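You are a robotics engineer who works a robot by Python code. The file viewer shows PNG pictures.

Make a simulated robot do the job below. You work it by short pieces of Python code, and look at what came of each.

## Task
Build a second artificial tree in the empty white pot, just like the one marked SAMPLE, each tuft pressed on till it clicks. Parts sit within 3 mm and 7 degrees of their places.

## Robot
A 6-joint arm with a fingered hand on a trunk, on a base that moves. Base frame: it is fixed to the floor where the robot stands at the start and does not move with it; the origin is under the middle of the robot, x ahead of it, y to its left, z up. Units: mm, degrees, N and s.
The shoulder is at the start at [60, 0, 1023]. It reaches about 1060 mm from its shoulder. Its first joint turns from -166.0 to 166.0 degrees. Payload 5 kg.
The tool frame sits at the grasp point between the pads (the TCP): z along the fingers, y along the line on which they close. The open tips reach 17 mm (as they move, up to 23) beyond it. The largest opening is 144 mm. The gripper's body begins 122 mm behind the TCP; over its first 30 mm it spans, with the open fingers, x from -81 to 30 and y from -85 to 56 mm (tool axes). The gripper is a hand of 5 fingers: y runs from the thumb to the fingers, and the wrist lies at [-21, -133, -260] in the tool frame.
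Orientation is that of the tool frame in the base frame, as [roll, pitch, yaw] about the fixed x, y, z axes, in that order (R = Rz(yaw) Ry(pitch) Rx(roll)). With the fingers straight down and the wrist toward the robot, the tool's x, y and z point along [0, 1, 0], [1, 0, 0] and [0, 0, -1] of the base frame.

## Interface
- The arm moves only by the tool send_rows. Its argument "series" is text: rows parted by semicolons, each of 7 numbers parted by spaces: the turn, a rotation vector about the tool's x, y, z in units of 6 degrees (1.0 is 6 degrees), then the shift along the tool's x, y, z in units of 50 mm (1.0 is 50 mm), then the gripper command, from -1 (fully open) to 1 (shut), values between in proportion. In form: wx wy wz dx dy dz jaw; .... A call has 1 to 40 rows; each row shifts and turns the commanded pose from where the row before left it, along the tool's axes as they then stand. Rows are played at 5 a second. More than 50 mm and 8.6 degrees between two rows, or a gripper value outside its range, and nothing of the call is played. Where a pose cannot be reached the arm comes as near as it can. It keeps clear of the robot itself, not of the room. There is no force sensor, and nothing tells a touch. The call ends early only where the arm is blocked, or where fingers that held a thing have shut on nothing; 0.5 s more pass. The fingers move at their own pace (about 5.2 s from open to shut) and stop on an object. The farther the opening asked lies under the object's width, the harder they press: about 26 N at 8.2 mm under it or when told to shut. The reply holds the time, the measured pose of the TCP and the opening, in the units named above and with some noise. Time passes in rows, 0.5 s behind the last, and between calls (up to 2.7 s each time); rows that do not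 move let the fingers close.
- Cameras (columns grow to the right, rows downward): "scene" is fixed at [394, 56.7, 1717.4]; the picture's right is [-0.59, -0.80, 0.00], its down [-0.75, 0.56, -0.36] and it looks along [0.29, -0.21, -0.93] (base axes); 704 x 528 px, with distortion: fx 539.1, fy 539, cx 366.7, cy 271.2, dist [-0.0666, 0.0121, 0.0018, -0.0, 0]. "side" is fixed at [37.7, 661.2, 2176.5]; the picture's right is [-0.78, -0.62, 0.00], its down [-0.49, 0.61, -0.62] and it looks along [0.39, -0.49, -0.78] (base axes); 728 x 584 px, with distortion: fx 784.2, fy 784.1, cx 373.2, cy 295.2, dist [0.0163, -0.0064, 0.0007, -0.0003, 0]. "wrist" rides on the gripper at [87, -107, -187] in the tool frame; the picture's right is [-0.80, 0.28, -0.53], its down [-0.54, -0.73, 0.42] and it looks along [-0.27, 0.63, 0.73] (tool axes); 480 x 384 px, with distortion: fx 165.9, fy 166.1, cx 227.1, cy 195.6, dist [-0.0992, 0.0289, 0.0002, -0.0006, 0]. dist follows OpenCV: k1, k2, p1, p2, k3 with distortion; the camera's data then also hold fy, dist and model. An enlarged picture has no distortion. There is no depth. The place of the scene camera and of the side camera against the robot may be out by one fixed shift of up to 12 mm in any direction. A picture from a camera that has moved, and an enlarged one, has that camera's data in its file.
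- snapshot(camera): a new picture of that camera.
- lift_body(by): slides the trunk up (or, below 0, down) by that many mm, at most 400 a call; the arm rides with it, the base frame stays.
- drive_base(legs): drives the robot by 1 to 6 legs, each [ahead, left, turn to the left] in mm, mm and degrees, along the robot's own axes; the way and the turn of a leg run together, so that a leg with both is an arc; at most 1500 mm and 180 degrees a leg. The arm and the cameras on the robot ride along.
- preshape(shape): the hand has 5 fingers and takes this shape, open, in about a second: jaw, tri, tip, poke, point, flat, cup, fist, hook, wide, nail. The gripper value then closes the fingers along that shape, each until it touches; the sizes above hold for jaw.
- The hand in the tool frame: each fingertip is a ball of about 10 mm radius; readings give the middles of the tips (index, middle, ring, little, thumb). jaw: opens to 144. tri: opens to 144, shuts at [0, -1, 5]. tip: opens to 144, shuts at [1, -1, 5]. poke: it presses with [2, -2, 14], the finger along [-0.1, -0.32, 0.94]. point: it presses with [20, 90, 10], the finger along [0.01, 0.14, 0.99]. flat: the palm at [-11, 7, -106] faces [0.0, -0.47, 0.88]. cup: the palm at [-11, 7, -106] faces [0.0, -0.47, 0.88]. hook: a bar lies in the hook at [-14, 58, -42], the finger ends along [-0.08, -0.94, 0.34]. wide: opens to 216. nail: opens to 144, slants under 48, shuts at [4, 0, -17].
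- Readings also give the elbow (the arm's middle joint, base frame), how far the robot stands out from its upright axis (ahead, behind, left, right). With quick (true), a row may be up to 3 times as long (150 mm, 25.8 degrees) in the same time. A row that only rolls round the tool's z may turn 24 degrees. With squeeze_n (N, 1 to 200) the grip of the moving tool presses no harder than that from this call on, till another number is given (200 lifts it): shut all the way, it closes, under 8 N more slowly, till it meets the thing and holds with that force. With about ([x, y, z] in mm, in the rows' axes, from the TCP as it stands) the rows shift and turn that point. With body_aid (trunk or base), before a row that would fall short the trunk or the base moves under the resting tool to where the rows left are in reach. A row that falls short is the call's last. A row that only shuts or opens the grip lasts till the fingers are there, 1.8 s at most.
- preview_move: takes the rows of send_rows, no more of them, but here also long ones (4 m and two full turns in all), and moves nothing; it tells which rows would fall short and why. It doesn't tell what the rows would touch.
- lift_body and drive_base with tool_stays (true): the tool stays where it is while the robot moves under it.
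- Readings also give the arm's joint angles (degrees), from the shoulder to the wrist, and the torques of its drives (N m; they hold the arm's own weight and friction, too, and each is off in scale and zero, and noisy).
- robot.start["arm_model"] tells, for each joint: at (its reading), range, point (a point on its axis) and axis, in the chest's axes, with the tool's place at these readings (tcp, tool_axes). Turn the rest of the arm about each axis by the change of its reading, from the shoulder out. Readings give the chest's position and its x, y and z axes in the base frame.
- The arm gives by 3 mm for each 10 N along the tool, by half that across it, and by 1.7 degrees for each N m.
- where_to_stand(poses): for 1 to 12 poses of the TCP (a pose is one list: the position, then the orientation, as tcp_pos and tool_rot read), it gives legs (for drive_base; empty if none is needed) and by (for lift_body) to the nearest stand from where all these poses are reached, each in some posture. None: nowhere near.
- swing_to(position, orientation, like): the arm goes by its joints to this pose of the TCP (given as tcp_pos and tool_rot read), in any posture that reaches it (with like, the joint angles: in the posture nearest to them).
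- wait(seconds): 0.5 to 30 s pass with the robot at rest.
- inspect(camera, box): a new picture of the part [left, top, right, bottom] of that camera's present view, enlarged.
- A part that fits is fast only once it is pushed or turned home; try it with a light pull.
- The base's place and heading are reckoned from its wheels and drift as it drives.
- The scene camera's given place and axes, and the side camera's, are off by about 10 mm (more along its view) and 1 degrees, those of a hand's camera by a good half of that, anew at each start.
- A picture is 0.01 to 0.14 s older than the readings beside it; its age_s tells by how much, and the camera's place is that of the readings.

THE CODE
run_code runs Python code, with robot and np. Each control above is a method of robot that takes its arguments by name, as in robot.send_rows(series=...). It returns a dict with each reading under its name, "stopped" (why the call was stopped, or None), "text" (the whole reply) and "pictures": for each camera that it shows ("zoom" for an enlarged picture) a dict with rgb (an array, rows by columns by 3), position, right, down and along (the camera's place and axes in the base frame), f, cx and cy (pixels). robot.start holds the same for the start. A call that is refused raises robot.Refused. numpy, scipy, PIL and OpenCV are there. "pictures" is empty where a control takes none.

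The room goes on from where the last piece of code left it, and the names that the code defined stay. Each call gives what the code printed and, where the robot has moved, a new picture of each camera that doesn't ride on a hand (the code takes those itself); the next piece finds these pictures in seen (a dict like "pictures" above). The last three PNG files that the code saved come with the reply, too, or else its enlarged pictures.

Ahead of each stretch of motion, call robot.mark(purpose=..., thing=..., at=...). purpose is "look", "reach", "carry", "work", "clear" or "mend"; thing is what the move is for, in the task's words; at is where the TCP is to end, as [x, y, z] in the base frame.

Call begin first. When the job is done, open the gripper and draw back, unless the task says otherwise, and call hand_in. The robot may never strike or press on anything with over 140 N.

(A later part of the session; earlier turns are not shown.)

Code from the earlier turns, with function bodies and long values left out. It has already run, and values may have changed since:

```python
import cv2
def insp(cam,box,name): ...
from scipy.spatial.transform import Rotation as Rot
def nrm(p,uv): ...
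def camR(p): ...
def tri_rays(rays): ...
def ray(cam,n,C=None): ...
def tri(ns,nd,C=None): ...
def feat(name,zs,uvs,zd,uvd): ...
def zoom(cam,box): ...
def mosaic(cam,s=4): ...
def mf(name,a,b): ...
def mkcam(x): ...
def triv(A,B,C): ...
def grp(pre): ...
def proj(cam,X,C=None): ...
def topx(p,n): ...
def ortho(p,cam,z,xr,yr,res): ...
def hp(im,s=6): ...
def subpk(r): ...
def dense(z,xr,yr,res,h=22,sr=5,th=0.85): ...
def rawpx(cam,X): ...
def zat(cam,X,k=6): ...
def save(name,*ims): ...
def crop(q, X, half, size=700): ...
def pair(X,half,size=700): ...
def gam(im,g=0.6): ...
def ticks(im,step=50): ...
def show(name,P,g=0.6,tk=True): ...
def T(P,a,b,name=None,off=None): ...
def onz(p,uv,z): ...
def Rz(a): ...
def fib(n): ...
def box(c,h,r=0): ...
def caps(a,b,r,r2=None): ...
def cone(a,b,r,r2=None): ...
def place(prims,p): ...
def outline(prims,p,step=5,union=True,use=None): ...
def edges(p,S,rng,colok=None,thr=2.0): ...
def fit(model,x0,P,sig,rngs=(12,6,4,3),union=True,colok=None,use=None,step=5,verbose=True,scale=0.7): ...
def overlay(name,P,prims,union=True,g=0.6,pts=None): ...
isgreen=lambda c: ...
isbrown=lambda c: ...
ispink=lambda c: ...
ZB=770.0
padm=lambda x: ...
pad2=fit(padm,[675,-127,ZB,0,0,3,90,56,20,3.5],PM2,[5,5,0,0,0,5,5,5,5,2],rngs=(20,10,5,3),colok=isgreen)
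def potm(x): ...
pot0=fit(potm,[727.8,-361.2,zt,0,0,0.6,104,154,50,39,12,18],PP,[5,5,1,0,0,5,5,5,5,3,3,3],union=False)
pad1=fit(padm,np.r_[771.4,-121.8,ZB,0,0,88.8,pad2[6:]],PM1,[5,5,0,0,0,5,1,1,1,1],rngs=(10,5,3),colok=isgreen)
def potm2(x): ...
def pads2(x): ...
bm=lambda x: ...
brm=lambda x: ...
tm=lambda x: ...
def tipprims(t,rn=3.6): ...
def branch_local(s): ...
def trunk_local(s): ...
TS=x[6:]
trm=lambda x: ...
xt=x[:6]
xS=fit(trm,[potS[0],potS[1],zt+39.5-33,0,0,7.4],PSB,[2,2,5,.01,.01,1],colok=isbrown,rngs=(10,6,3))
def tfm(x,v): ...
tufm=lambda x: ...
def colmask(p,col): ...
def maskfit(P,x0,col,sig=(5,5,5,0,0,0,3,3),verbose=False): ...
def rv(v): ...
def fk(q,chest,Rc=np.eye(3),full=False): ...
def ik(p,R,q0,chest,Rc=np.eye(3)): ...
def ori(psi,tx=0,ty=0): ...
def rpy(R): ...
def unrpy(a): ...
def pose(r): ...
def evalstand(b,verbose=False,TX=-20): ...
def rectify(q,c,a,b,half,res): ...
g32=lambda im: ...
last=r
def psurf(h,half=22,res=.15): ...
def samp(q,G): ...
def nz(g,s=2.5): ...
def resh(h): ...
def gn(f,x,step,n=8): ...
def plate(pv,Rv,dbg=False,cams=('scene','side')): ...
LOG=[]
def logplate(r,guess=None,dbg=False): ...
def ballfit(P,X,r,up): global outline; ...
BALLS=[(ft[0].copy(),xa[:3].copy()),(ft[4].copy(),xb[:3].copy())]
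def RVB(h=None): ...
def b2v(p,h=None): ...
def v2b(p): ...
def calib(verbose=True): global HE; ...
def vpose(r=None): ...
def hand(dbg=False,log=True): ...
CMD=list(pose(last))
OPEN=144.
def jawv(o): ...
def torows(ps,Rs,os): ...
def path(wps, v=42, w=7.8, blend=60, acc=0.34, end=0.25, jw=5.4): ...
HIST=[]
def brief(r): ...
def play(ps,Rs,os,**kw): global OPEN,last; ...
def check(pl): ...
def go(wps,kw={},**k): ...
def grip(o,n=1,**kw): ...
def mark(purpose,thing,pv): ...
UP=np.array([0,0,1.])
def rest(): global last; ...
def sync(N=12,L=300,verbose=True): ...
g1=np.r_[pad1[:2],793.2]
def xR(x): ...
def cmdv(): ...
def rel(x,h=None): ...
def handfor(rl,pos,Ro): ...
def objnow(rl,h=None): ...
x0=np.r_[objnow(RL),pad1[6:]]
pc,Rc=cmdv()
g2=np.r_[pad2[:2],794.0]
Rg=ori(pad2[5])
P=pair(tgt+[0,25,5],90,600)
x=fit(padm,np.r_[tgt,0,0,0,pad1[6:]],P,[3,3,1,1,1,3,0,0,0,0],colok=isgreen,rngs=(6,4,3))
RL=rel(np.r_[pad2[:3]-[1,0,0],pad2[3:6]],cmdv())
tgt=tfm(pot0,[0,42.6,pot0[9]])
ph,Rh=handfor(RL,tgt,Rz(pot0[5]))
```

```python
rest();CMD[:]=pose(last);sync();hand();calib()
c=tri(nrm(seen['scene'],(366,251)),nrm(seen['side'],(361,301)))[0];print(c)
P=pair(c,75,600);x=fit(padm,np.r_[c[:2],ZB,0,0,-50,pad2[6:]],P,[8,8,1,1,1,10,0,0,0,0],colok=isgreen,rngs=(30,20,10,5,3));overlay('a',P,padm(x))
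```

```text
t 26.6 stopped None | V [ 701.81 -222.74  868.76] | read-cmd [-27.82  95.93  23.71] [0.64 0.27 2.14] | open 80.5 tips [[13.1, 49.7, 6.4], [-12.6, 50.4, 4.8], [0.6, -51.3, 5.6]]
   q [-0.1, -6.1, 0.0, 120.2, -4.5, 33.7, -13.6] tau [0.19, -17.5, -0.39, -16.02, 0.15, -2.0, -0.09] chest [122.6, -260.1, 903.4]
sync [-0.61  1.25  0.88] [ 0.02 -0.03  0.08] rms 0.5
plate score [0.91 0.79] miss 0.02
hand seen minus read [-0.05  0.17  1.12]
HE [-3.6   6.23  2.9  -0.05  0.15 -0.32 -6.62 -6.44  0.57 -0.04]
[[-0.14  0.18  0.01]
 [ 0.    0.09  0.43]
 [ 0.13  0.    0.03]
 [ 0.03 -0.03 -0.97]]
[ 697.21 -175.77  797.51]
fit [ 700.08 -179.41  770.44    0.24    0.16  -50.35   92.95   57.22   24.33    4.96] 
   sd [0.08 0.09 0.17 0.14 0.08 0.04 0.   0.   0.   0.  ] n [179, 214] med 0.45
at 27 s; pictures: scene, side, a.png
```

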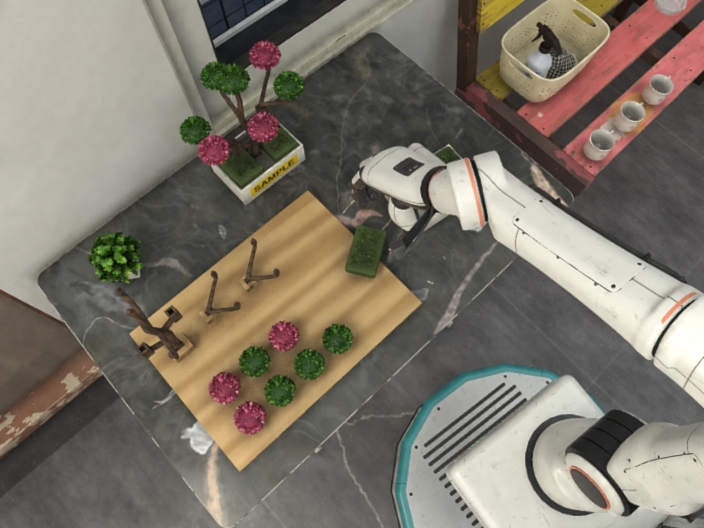

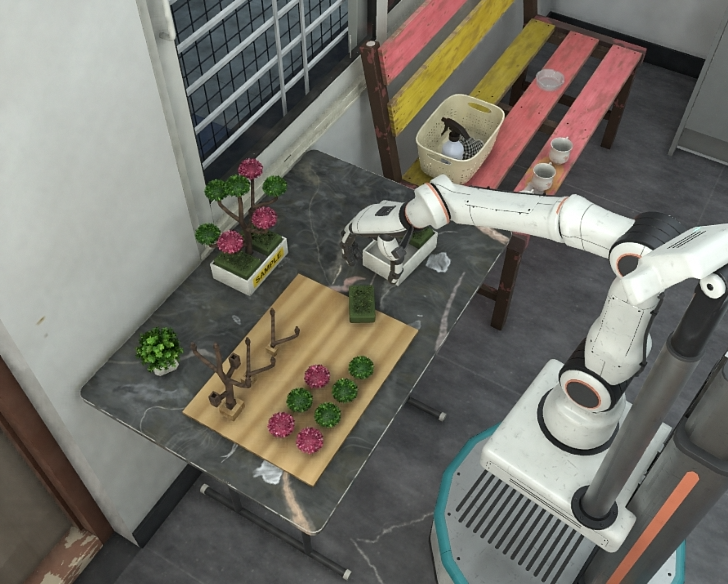

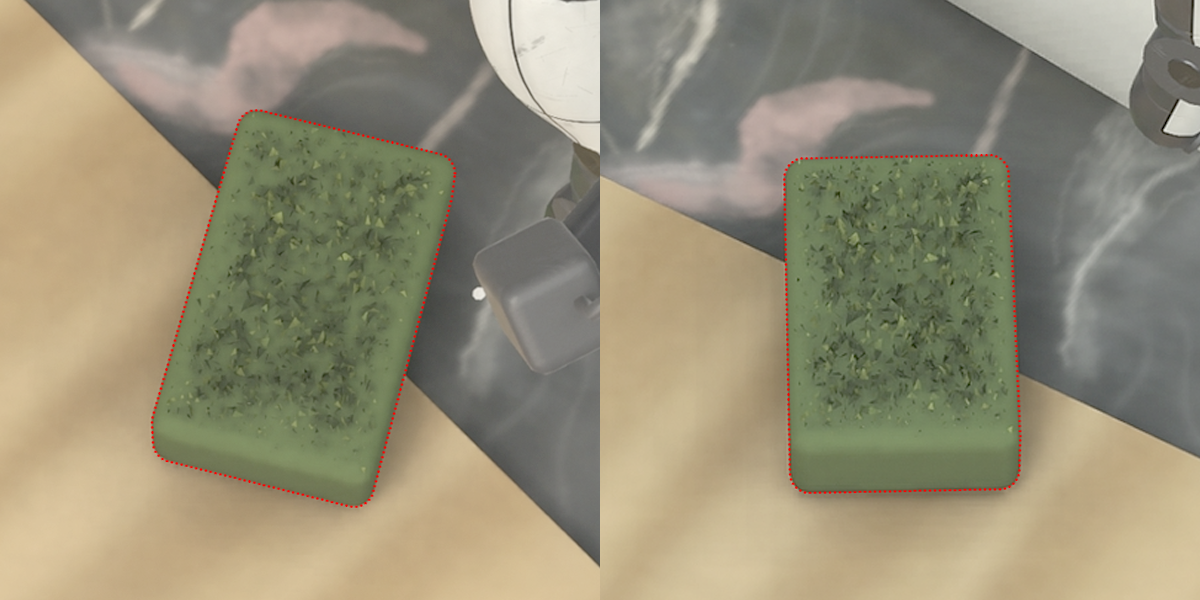

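```python
pad2b=x.copy();g2=np.r_[x[:2],791.3];Rg=ori(x[5]);g2+=Rg[:,1]*0.5
mark('mend','moss pad',g2)
go([(g2+[0,-3,42],Rz(6)@Rg,109,25),(g2,Rg,110)],v=25)
rest()
P=pair(g2,75,500);p,R=vpose();overlay('a',P,padm(x),pts=np.array(last['fingertips'])[[0,1,4]]*.993@R.T+p);hand()
```

```text
10 rows; every row is in reach
t 29.0 stopped None | V [ 700.23 -180.51  790.58] | read-cmd [-0.16 -0.72 -0.73] [-0.34  0.04 -0.08] | open 111.5 tips [[13.0, 64.3, 6.0], [-11.9, 65.0, 5.3], [0.0, -65.5, 5.6]]
   q [-21.1, 8.4, 0.0, 116.1, -62.8, 61.3, 83.1] tau [0.24, -21.33, -0.45, -14.05, -2.03, -0.14, -0.13] chest [122.9, -259.7, 903.4]
   NOTE ["joints allow a turn about the tool's z of: [160.0, -40.0]"]
t 29.5 stopped None | V [ 700.84 -179.62  790.87] | read-cmd [ 0.44  0.18 -0.43] [-0.2   0.03  0.02] | open 111.5 tips [[13.0, 64.3, 6.0], [-11.9, 65.0, 5.3], [0.0, -65.5, 5.6]]
   q [-21.1, 8.3, 0.0, 116.2, -62.8, 61.3, 83.1] tau [0.57, -21.43, -0.36, -13.76, -1.85, -0.27, -0.14] chest [122.8, -259.8, 903.4]
plate score [0.88 0.07] miss 12.57
hand seen minus read [ 15.54  -6.99 -25.28]
at 30 s; pictures: scene, side, a.png
```

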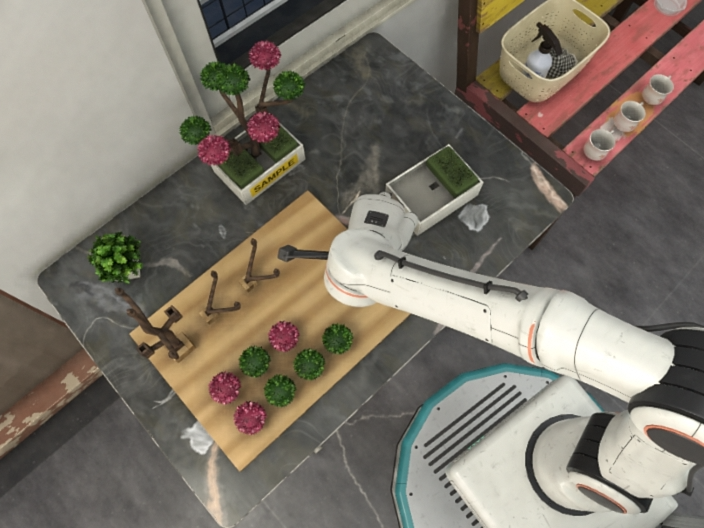

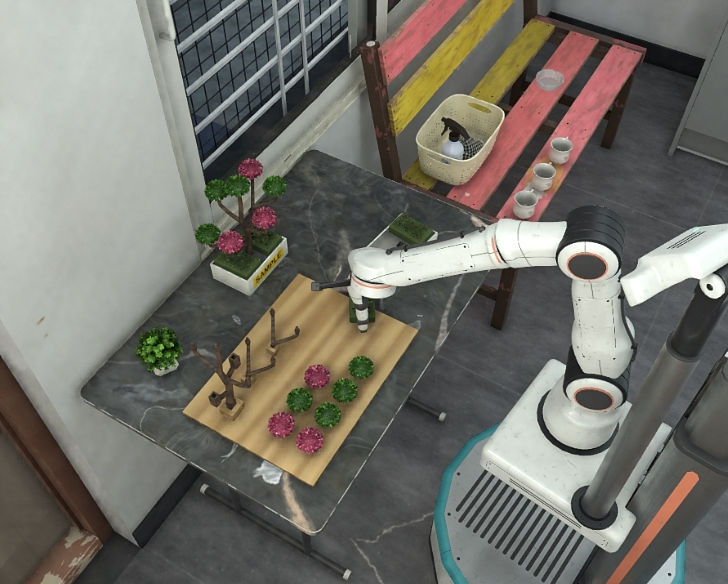

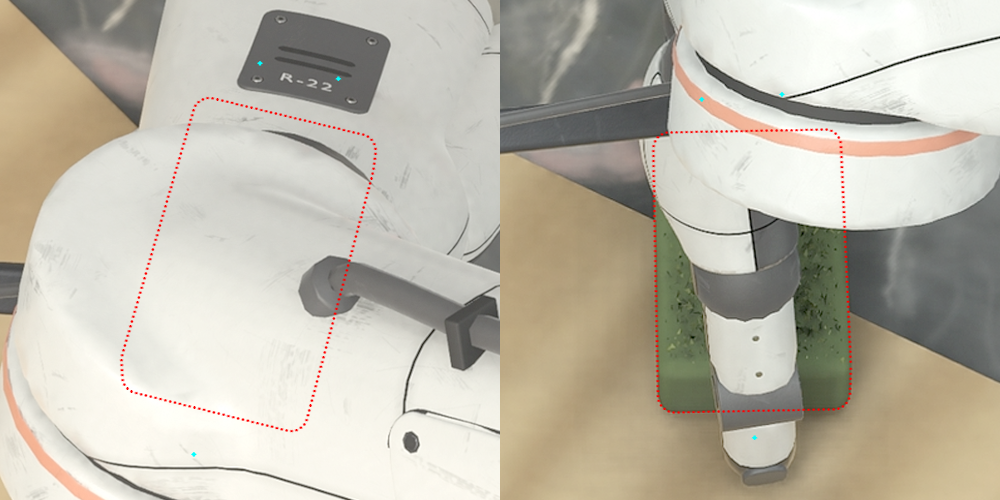

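```python
grip(80,1,squeeze_n=14)
q=zoom('wrist',[180,170,290,260]);save('a',cv2.resize(gam(q['rgb']),None,fx=1.5,fy=1.5,interpolation=cv2.INTER_CUBIC))
```

```text
t 30.8 stopped None | V [ 700.84 -179.62  790.87] | read-cmd [ 0.44  0.18 -0.43] [-0.13  0.09  0.02] | open 89.0 tips [[13.0, 52.9, 5.4], [-11.7, 52.9, 4.1], [-0.1, -57.3, 4.8]]
   q [-21.1, 8.3, 0.0, 116.2, -62.7, 61.3, 83.0] tau [0.55, -21.27, -0.44, -13.78, -2.0, -0.26, -0.03] chest [122.8, -259.8, 903.4]
   NOTE ["joints allow a turn about the tool's z of: [160.0, -40.0]"]
at 31 s; pictures: scene, side, a.png
```

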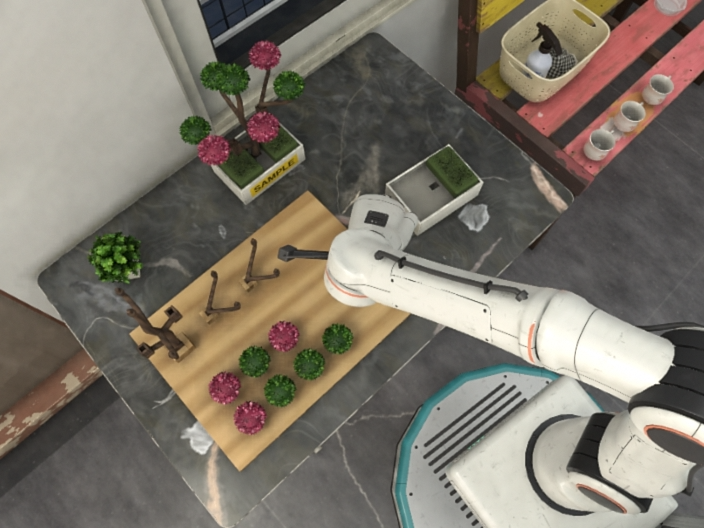

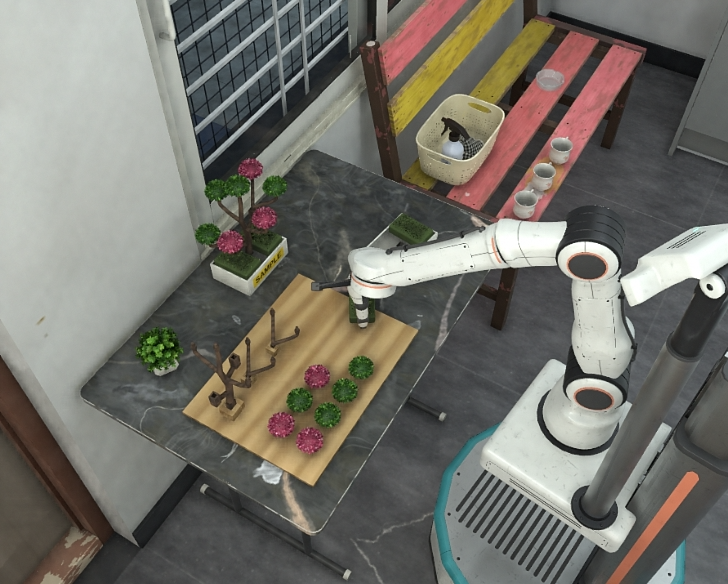

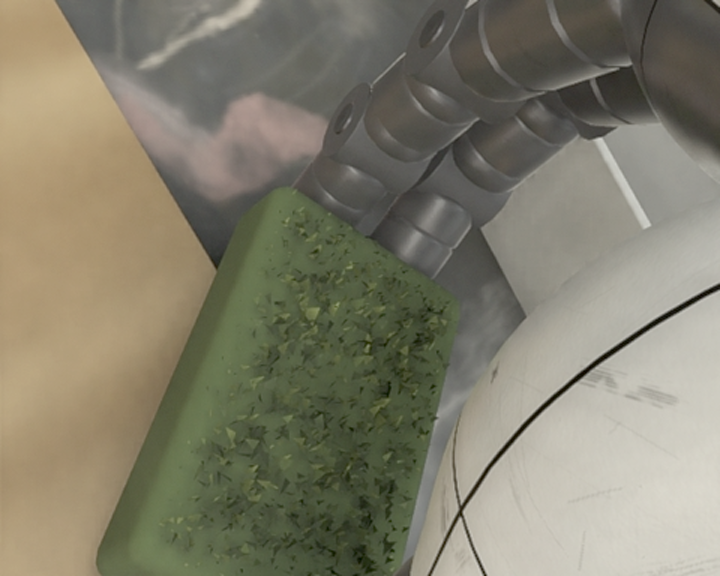

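```python
def play(ps,Rs,os,**kw):
    global last,OPEN
    for i in range(0,len(ps),40):
        rows,p,R=torows(ps[i:i+40],Rs[i:i+40],os[i:i+40]);r=robot.send_rows(series='; '.join(rows),**kw)
        CMD[0],CMD[1]=p,R;OPEN=float(os[i:i+40][-1]);last=r;HIST.append(dict({k:v for k,v in r.items() if k!='pictures'},cmd=(p,R)));brief(r)
        extra=[l for l in r['text'].split('\n') if l.split(':')[0] not in robot.start and not l.startswith('joints allow')]
        if extra: print('   NOTE',extra)
        if r['stopped']: raise RuntimeError(r['stopped'])
    return r
RL=rel(pad2b);RL[0][1]=-1.7
ph,Rh=handfor(RL,tgt,Rz(pot0[5]))
mark('carry','moss pad',ph+5*UP)
go([(g2+[0,-3,66],Rz(8)@Rg,80,30),(ph+[0,10,36],Rz(-2)@Rh,80,30),(ph+20*UP,Rh,80)],v=26,w=6,acc=.25)
rest();hand();x0=np.r_[objnow(RL),pad1[6:]];print('pred',x0[:6],'target',tgt)
P=pair(x0[:3]+[0,0,5],80,500);x=fit(padm,x0,P,[3,3,1,2,2,3,0,0,0,0],colok=isgreen,rngs=(10,5,3));overlay('a',P,padm(x))
```

```text
13 rows; every row is in reach
t 34.4 stopped None | V [ 729.9  -317.42  842.27] | read-cmd [ 0.46  0.15 -0.41] [ 0.14  0.06 -0.17] | open 88.0 tips [[13.0, 52.9, 5.4], [-12.0, 53.5, 6.8], [0.4, -57.0, 3.5]]
   q [11.5, 0.8, 0.0, 117.1, 8.0, 30.2, -31.2] tau [0.27, -20.68, -0.4, -15.73, 0.42, -1.68, -0.04] chest [122.8, -260.2, 903.4]
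t 34.9 stopped None | V [ 729.9  -317.32  842.17] | read-cmd [ 0.46  0.25 -0.51] [ 0.14  0.06 -0.17] | open 88.0 tips [[13.0, 52.9, 5.4], [-12.0, 53.5, 6.8], [0.4, -57.0, 3.5]]
   q [11.5, 0.8, 0.0, 117.1, 8.0, 30.2, -31.2] tau [0.7, -20.18, -0.35, -16.02, 0.49, -1.7, -0.07] chest [122.8, -260.3, 903.4]
plate score [0.89 0.77] miss 0.06
hand seen minus read [-0.12  0.23 -0.27]
pred [ 728.25 -317.81  821.73    0.14    0.06   -0.04] target [ 727.81 -318.11  802.24]
fit [ 727.73 -316.32  822.11    0.04    0.13   -0.16   92.92   57.28   24.48    5.05] 
   sd [0.11 0.12 0.21 0.31 0.19 0.1  0.   0.   0.   0.  ] n [115, 117] med 0.16
at 35 s; pictures: scene, side, a.png
```

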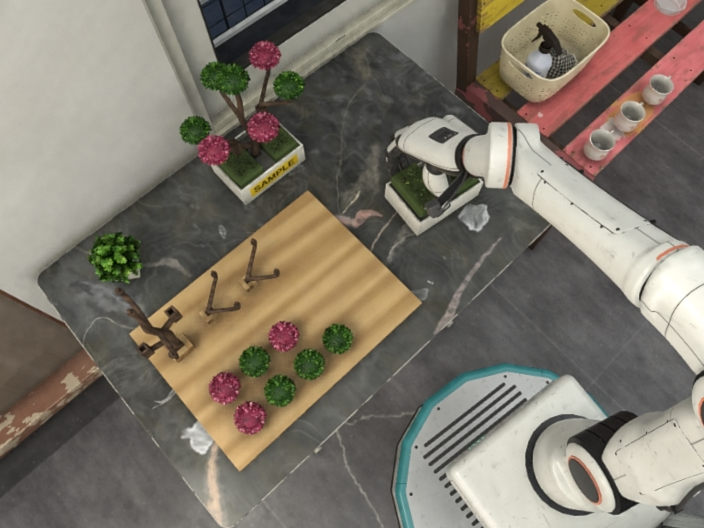

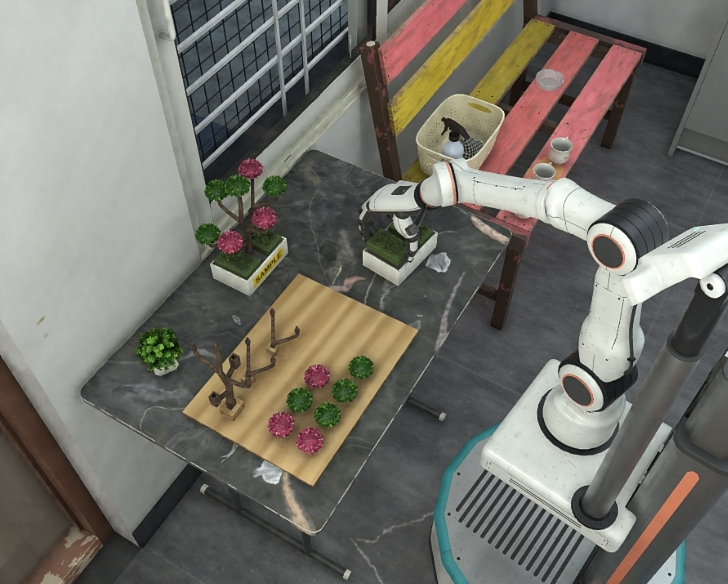

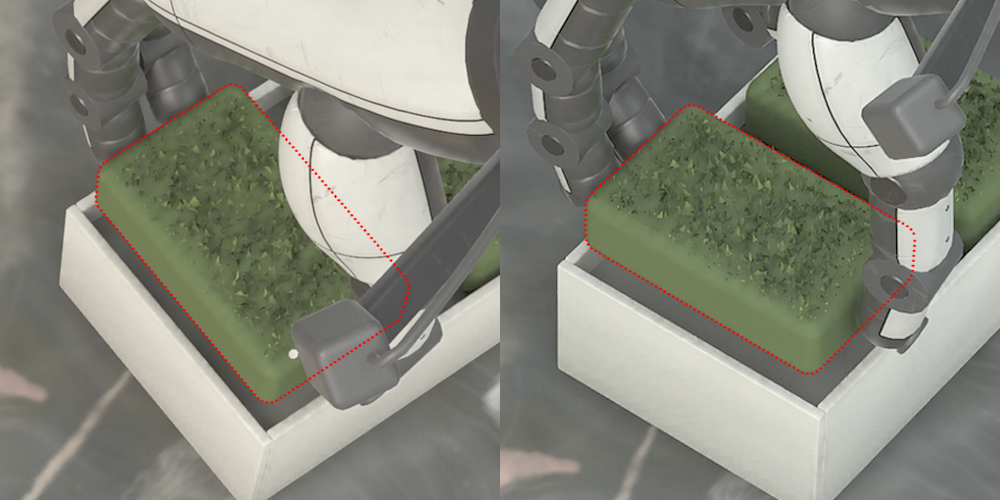

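```python
pc,Rc=cmdv()
go([(pc+[0.1,-1.9,-4],Rz(.3)@Rc,80,2),(pc+[0.1,-1.9,-13],Rz(.3)@Rc,80)],v=9)
mark('clear','moss pad',pc+30*UP)
grip(102)
calib()
def align(a,b):
    a=a/np.linalg.norm(a);b=b/np.linalg.norm(b);c=np.cross(a,b);return rv(c/np.linalg.norm(c)*np.arccos(a@b))
n2,n3=TS[12:15],TS[15:18];sd=xR(xt)@(n3-n2);sd/=np.linalg.norm(sd)
gp=tfm(xt,n2+(n3-n2)*(173-n2[2])/(n3[2]-n2[2]));Rg=align(UP,sd)@ori(55,-3)
top=tfm(xt,TS[:3])
mark('reach','trunk',gp+5*UP)
go([(pc+[0,0,40],Rc,104,25),(top+[-10,-130,50],Rz(-8)@Rg,42,90),(top+28*UP,Rg,30)])
rest();hand()
P=pair(pot0[:3]+50*UP,95,500)
for v in(42.6,-42.6): x=fit(padm,np.r_[tfm(pot0,[0,v,pot0[9]]),0,0,0,pad1[6:]],P,[3,3,0,0,0,3,0,0,0,0],colok=isgreen,rngs=(5,3,2))
overlay('a',P,sum([padm(np.r_[tfm(pot0,[0,v,pot0[9]]),0,0,pot0[5],pad1[6:]]) for v in(42.6,-42.6)],[])+potm(pot0),False)
PHD=pair(top+65*UP,85,700);show('b',PHD,.8)
```

```text
4 rows; every row is in reach
t 36.0 stopped None | V [ 728.87 -318.62  830.75] | read-cmd [-0.68  0.86  1.08] [ 0.14 -0.04 -0.07] | open 89.1 tips [[13.0, 52.9, 5.4], [-12.0, 53.5, 6.8], [1.1, -57.1, 5.6]]
   q [12.0, 1.7, 0.0, 118.0, 10.8, 28.5, -33.8] tau [1.01, -19.82, -0.38, -14.4, 0.38, -1.3, -0.14] chest [122.8, -260.2, 903.4]
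t 37.5 stopped None | V [ 728.76 -319.31  829.36] | read-cmd [-0.78  0.16 -0.32] [ 0.14 -0.04 -0.07] | open 104.3 tips [[12.7, 59.4, 6.3], [-12.3, 61.1, 5.4], [0.3, -63.0, 5.1]]
   q [12.0, 1.8, 0.0, 117.9, 10.7, 28.5, -33.8] tau [0.57, -20.71, -0.45, -15.63, 0.47, -1.68, -0.07] chest [122.8, -260.3, 903.4]
HE [-3.6   6.31  2.87 -0.03  0.18 -0.31 -6.56 -6.4   0.47  0.  ]
[[-0.14  0.21 -0.03]
 [-0.01  0.08  0.35]
 [ 0.12 -0.01 -0.06]
 [-0.02  0.05 -1.04]
 [ 0.08 -0.14  0.17]]
18 rows; every row is in reach
t 42.2 stopped None | V [ 743.92  190.37 1038.66] | read-cmd [ 0.86 -0.51  1.21] [-0.02  0.11 -0.06] | open 30.6 tips [[11.9, 25.1, 4.3], [-13.2, 25.4, 4.8], [0.0, -26.1, 3.6]]
   q [-28.7, 21.0, 0.0, 67.6, 12.5, 62.0, -50.5] tau [0.77, -30.0, -0.4, -17.0, 1.64, -1.11, -0.15] chest [123.0, -261.1, 903.8]
t 42.7 stopped None | V [ 743.82  190.57 1038.66] | read-cmd [ 0.76 -0.31  1.21] [-0.02  0.11 -0.06] | open 30.6 tips [[11.9, 25.1, 4.3], [-13.2, 25.4, 4.8], [0.0, -26.1, 3.6]]
   q [-28.7, 21.0, 0.0, 67.6, 12.5, 62.0, -50.5] tau [0.51, -29.68, -0.47, -16.75, 1.55, -1.18, -0.09] chest [123.0, -261.0, 903.8]
plate score [0.91 0.94] miss 0.13
hand seen minus read [-0.8  -1.21 -0.88]
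fit [ 727.57 -318.45  802.24    0.      0.     -0.32   92.92   57.28   24.48    5.05] 
   sd [0.05 0.05 0.   0.   0.   0.11 0.   0.   0.   0.  ] n [132, 65] med 0.36
fit [ 728.   -402.31  802.24    0.      0.     -0.39   92.92   57.28   24.48    5.05] 
   sd [0.06 0.05 0.   0.   0.   0.1  0.   0.   0.   0.  ] n [136, 20] med 0.18
at 43 s; pictures: scene, side, a.png, b.png
```

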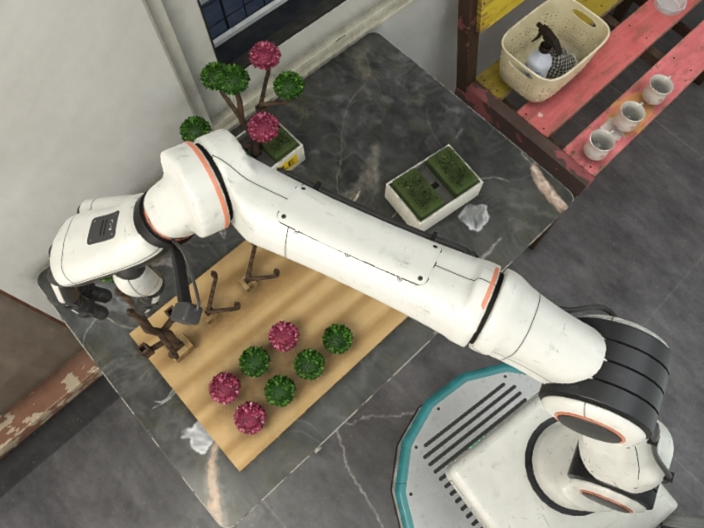

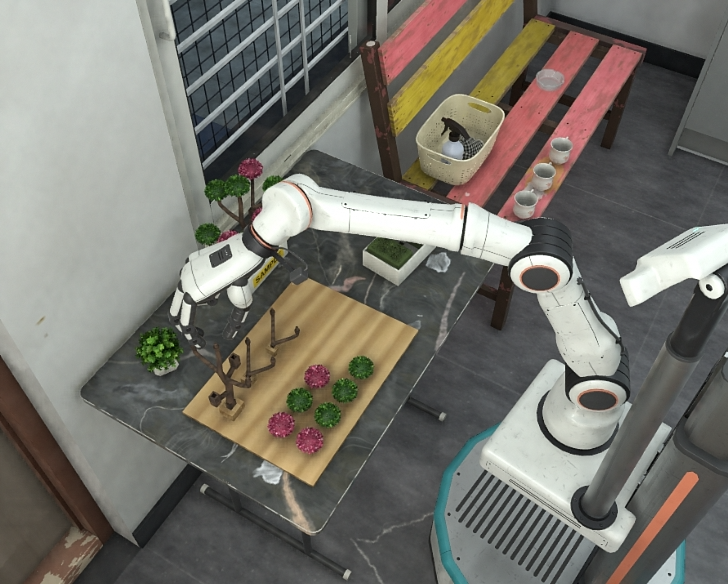

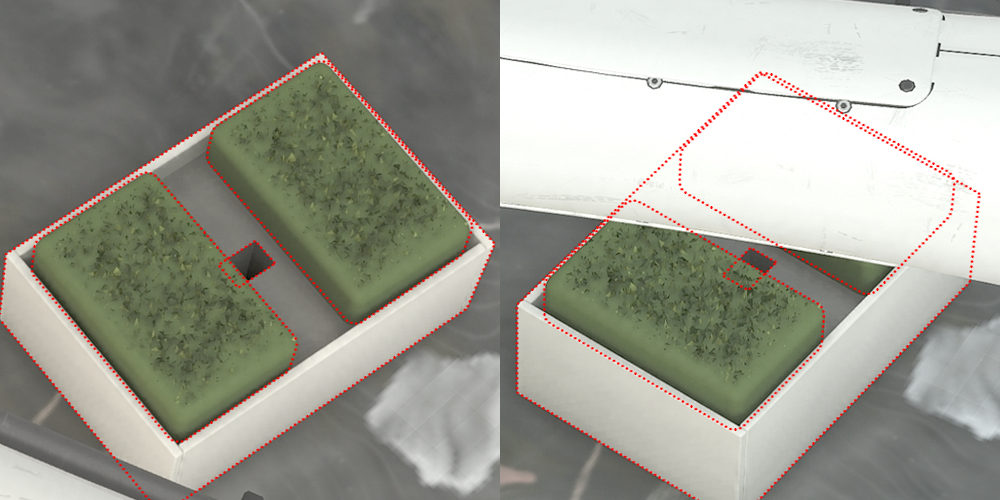

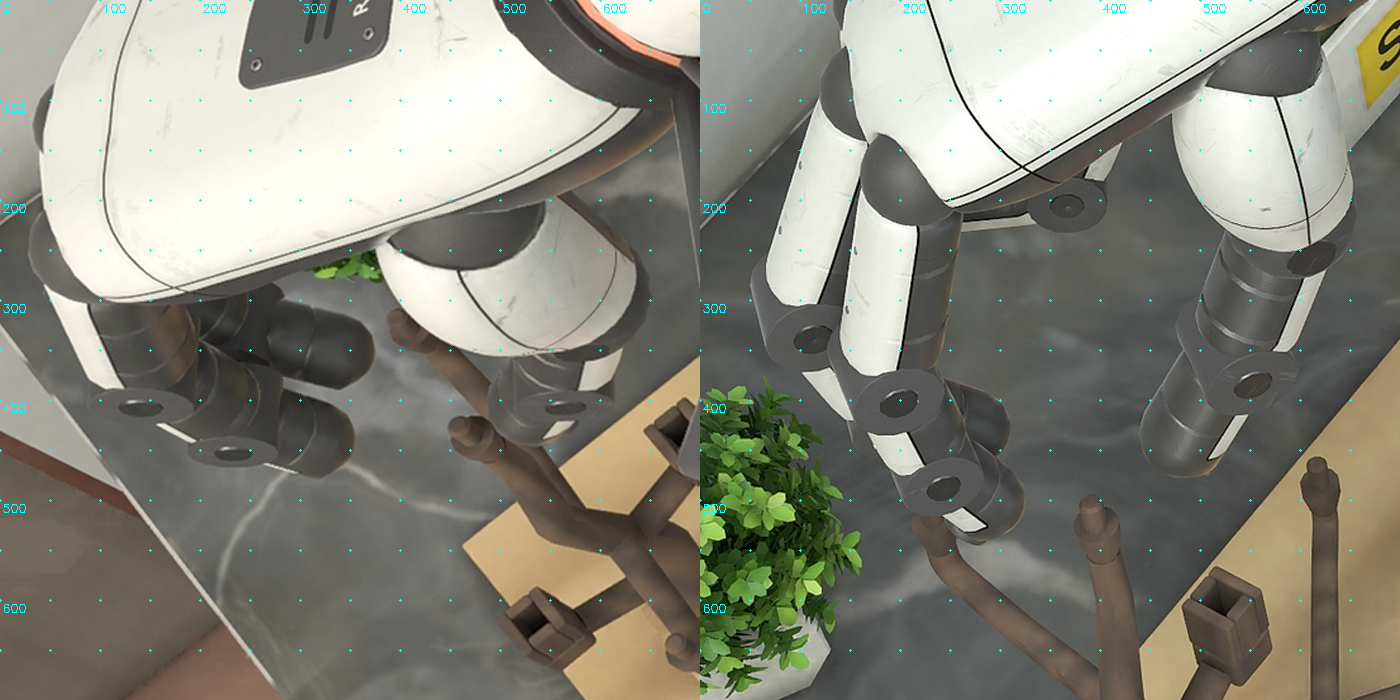

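```python
p,R=vpose();pb,Rb_=pose(last);ftb=np.array(last['fingertips'])@Rb_.T+pb
for n,a,b in [('itip',(317,437),(985,497)),('mtip',(335,349),(971,420)),('ttip',(531,403),(1184,434)),('iDIP',(233,454),(943,489)),('iPIP',(141,408),(899,404)),('tIP',(565,408),(1253,385)),('tMCP',(583,350),(1310,258)),('thenar',(510,280),(1262,160)),('iMCP',(78,250),(910,180))]:
    X=T(PHD,a,b,n);print('      tool',(X-p)@R)
    if n in('itip','mtip','ttip'): BALLS.append((ftb[{'i':0,'m':1,'t':4}[n[0]]].copy(),X))
print(last['fingertips'])
calib()
print(np.array([v-b2v(b) for b,v in BALLS]))
save('a',np.zeros((8,8,3),np.uint8))
```

```text
itip [ 748.13  216.27 1035.98] -0.42
      tool [10.75 22.62  7.66]
mtip [ 767.08  202.06 1036.22] -1.01
      tool [-12.76  22.2    4.82]
ttip [ 727.85  169.2  1028.61] 0.34
      tool [ -0.11 -27.96   5.57]
iDIP [ 744.2   229.51 1058.18] 0.07
      tool [ 23.79  34.59 -11.58]
iPIP [ 747.53  232.45 1093.88] 0.28
      tool [ 26.49  44.71 -46.  ]
tIP [ 709.6   158.85 1053.74] 0.15
      tool [ 11.58 -42.66 -21.24]
tMCP [ 699.32  142.12 1096.5 ] 0.07
      tool [ 14.99 -54.98 -66.53]
thenar [ 708.22  143.23 1128.37] -0.9
      tool [ 11.69 -43.75 -97.5 ]
iMCP [ 751.94  210.58 1155.31] 1.58
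      tool [  16.94   39.79 -110.47]
[[11.9, 25.1, 4.3], [-13.2, 25.4, 4.8], [-35.0, -10.0, -77.6], [-51.1, -12.3, -88.1], [0.0, -26.1, 3.6]]
HE [-3.92  6.12  2.22 -0.12  0.11 -0.28 -9.4  -6.87  0.72 -1.  ]
[[ 0.31  0.34 -0.03]
 [-0.3  -0.01  0.39]
 [-0.17 -0.09 -0.02]
 [-0.21 -0.43 -1.08]
 [-0.13 -0.37  0.37]
 [ 0.25  0.13 -0.12]]
[[-0.93 -0.31  0.78]
 [-0.54  0.21  0.79]
 [ 1.32  0.51 -0.45]
 [ 0.49 -0.52 -2.18]
 [-1.07 -0.98  1.06]
 [-0.24 -0.14 -0.74]]
at 43 s; pictures: a.png
```

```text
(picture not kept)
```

```python
gT=gp-Rg@np.array([-.2,2.3,4.8])
go([(gT+[0,-3,45],Rg,26),(gT,Rg,15)],v=25)
rest();hand()
PHD=pair(gp+5*UP,40,600);p,R=vpose();overlay('a',PHD,trm(xt),pts=np.r_[np.array(last['fingertips'])[[0,1,4]]*.991@R.T+p,gp[None]])
def wz(name='w',box=(205,190,285,254),k=1.5):
    q=zoom('wrist',box);save(name,cv2.resize(gam(q['rgb']),None,fx=k,fy=k,interpolation=cv2.INTER_CUBIC));return q
q=wz()
```

```text
7 rows; every row is in reach
t 44.6 stopped None | V [740.9  191.87 947.22] | read-cmd [ 0.18 -0.41  0.17] [-0.13  0.17 -0.02] | open 19.2 tips [[12.5, 18.9, 5.0], [-12.7, 16.9, 5.2], [-0.4, -16.2, 3.1]]
   q [-29.1, 20.8, 0.0, 80.4, 22.3, 49.0, -55.3] tau [0.54, -30.34, -0.33, -17.02, 1.44, -1.05, -0.06] chest [122.9, -261.0, 903.8]
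t 45.1 stopped None | V [741.1  191.77 947.42] | read-cmd [ 0.38 -0.51  0.37] [-0.11  0.03 -0.03] | open 15.0 tips [[11.6, 18.3, 6.2], [-12.0, 17.1, 6.1], [0.1, -19.6, 5.2]]
   q [-29.1, 20.8, 0.0, 80.4, 22.3, 49.0, -55.2] tau [0.52, -30.13, -0.37, -16.92, 1.5, -1.04, -0.08] chest [123.0, -261.0, 903.8]
plate score [0.93 0.95] miss 0.05
hand seen minus read [-0.9   0.74  0.87]
at 45 s; pictures: scene, side, a.png, w.png
```

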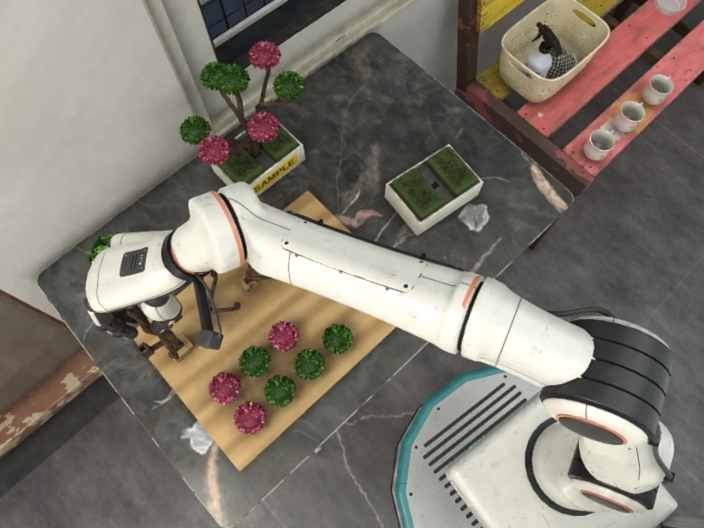

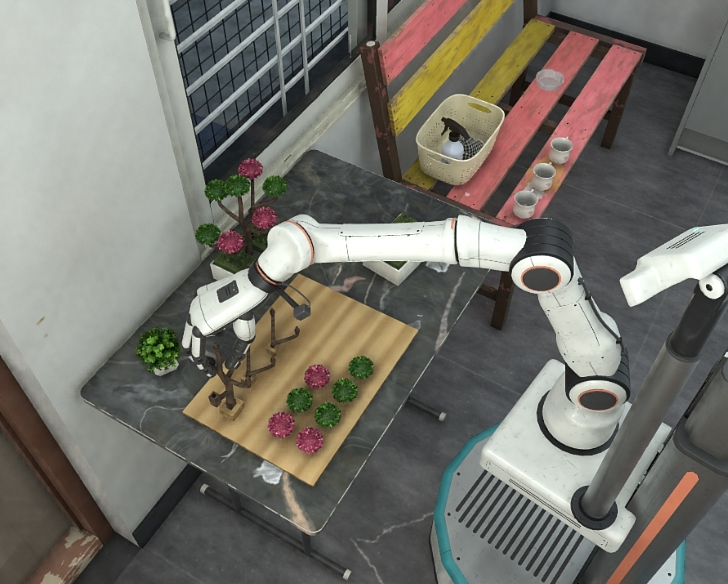

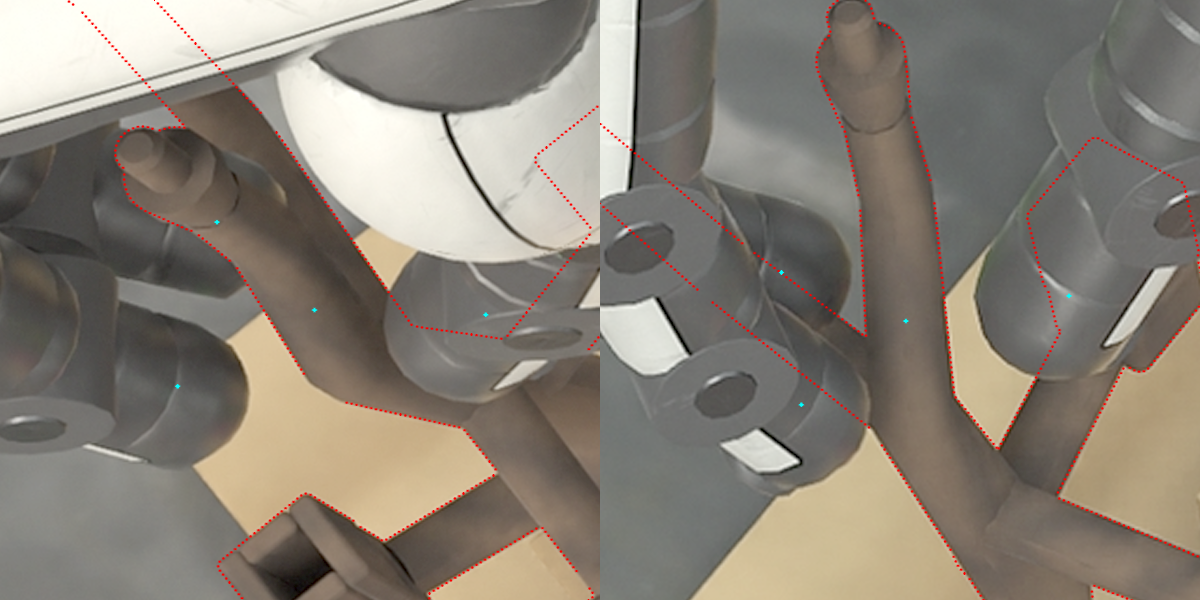

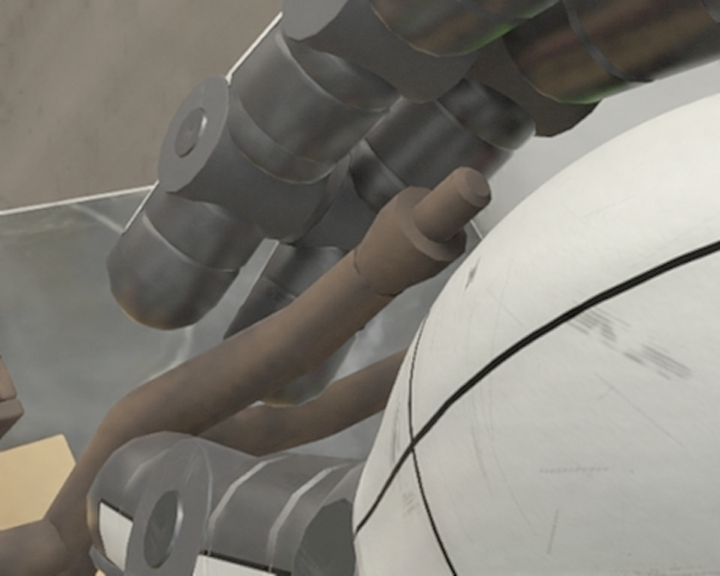

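```python
pc,Rc=cmdv();pn=pc+Rc@[-.3,-1.7,0]
play([v2b(pn)]*2,[CMD[1]]*2,[0,0],squeeze_n=10)
PHD=pair(gp+5*UP,40,500);p,R=vpose();overlay('a',PHD,trm(xt),pts=np.r_[np.array(last['fingertips'])[[0,1,4]]*.991@R.T+p,gp[None]])
q=wz(k=1)
```

```text
t 46.0 stopped None | V [740.39 190.48 946.23] | read-cmd [ 0.41 -0.26 -0.51] [-0.11  0.03 -0.03] | open 0.0 tips [[13.0, 9.5, 5.6], [-12.2, 8.0, 5.3], [-0.5, -12.7, 4.9]]
   q [-29.0, 20.5, 0.0, 80.8, 22.5, 48.9, -55.5] tau [0.48, -29.13, -0.3, -16.54, 1.44, -1.02, -0.11] chest [122.9, -261.0, 903.8]
at 46 s; pictures: scene, side, a.png, w.png
```

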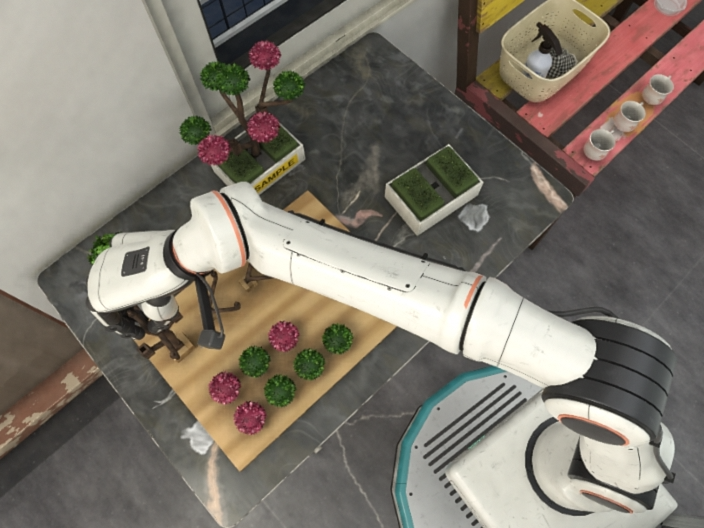

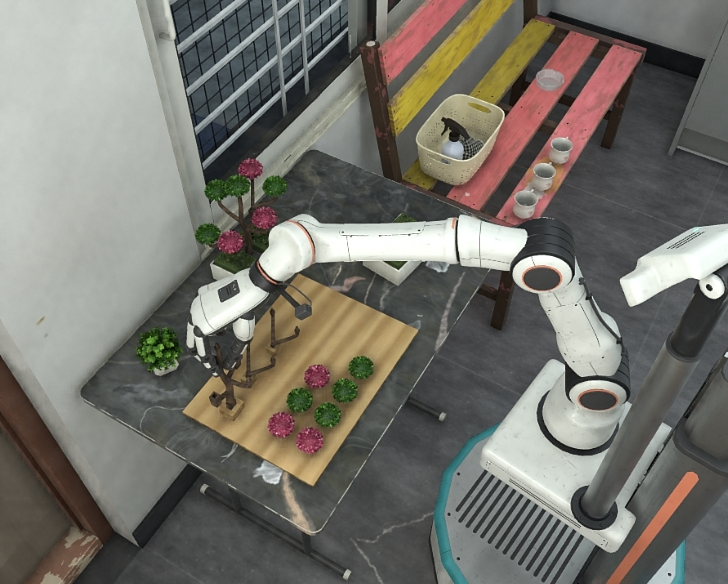

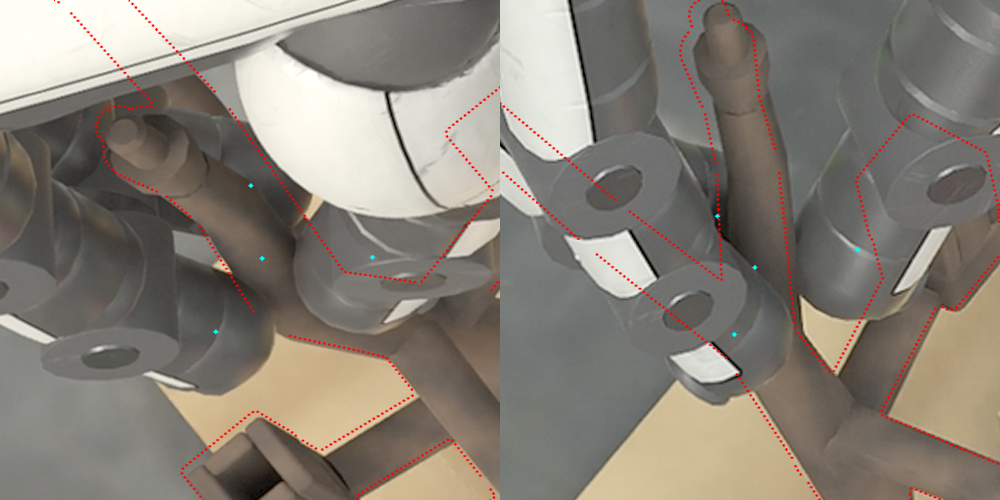

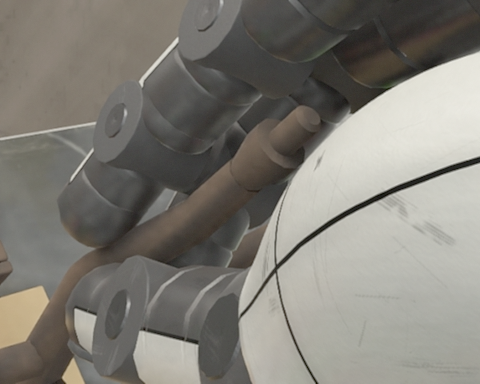

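```python
pc,Rc=cmdv();RL=rel(xt,(pc+Rc@[0,1.2,0],Rc))
seat=np.r_[pot0[:2],xS[2]];ph,Rh=handfor(RL,seat,Rz(pot0[5]))
mark('carry','trunk',ph)
go([(pc+Rc@[0,1.2,0]+14*UP,Rc,0)],v=10)
rest();x0=objnow(RL);print(x0)
P=pair(x0[:3]+105*UP,100,800);x=fit(trm,x0,P,[3,3,5,2,2,3],colok=isbrown,rngs=(12,6,3));overlay('a',P,trm(x))
```

```text
4 rows; every row is in reach
t 47.3 stopped None | V [740.03 191.8  962.08] | read-cmd [-0.66  0.1   1.16] [-0.05  0.12 -0.03] | open 0.0 tips [[11.2, 9.6, 5.6], [-13.4, 5.7, 3.9], [-0.3, -9.2, 3.4]]
   q [-29.1, 20.4, 0.0, 79.1, 20.8, 50.7, -54.4] tau [0.5, -29.78, -0.52, -17.46, 1.54, -1.01, -0.07] chest [123.0, -261.0, 903.8]
t 47.8 stopped None | V [740.13 191.8  961.98] | read-cmd [-0.56  0.1   1.06] [-0.05  0.12 -0.03] | open 0.0 tips [[11.2, 9.6, 5.6], [-13.4, 5.7, 3.9], [-0.3, -9.2, 3.4]]
   q [-29.1, 20.4, 0.0, 79.1, 20.8, 50.7, -54.4] tau [0.5, -30.3, -0.4, -17.1, 1.58, -1.07, -0.1] chest [123.0, -261.0, 903.8]
[741.88 190.75 784.74  -0.03   0.12   7.4 ]
fit [742.68 190.34 784.41  -0.79   0.56  11.36] 
   sd [0.07 0.05 0.07 0.02 0.03 0.04] n [216, 293] med 0.31
at 48 s; pictures: scene, side, a.png
```

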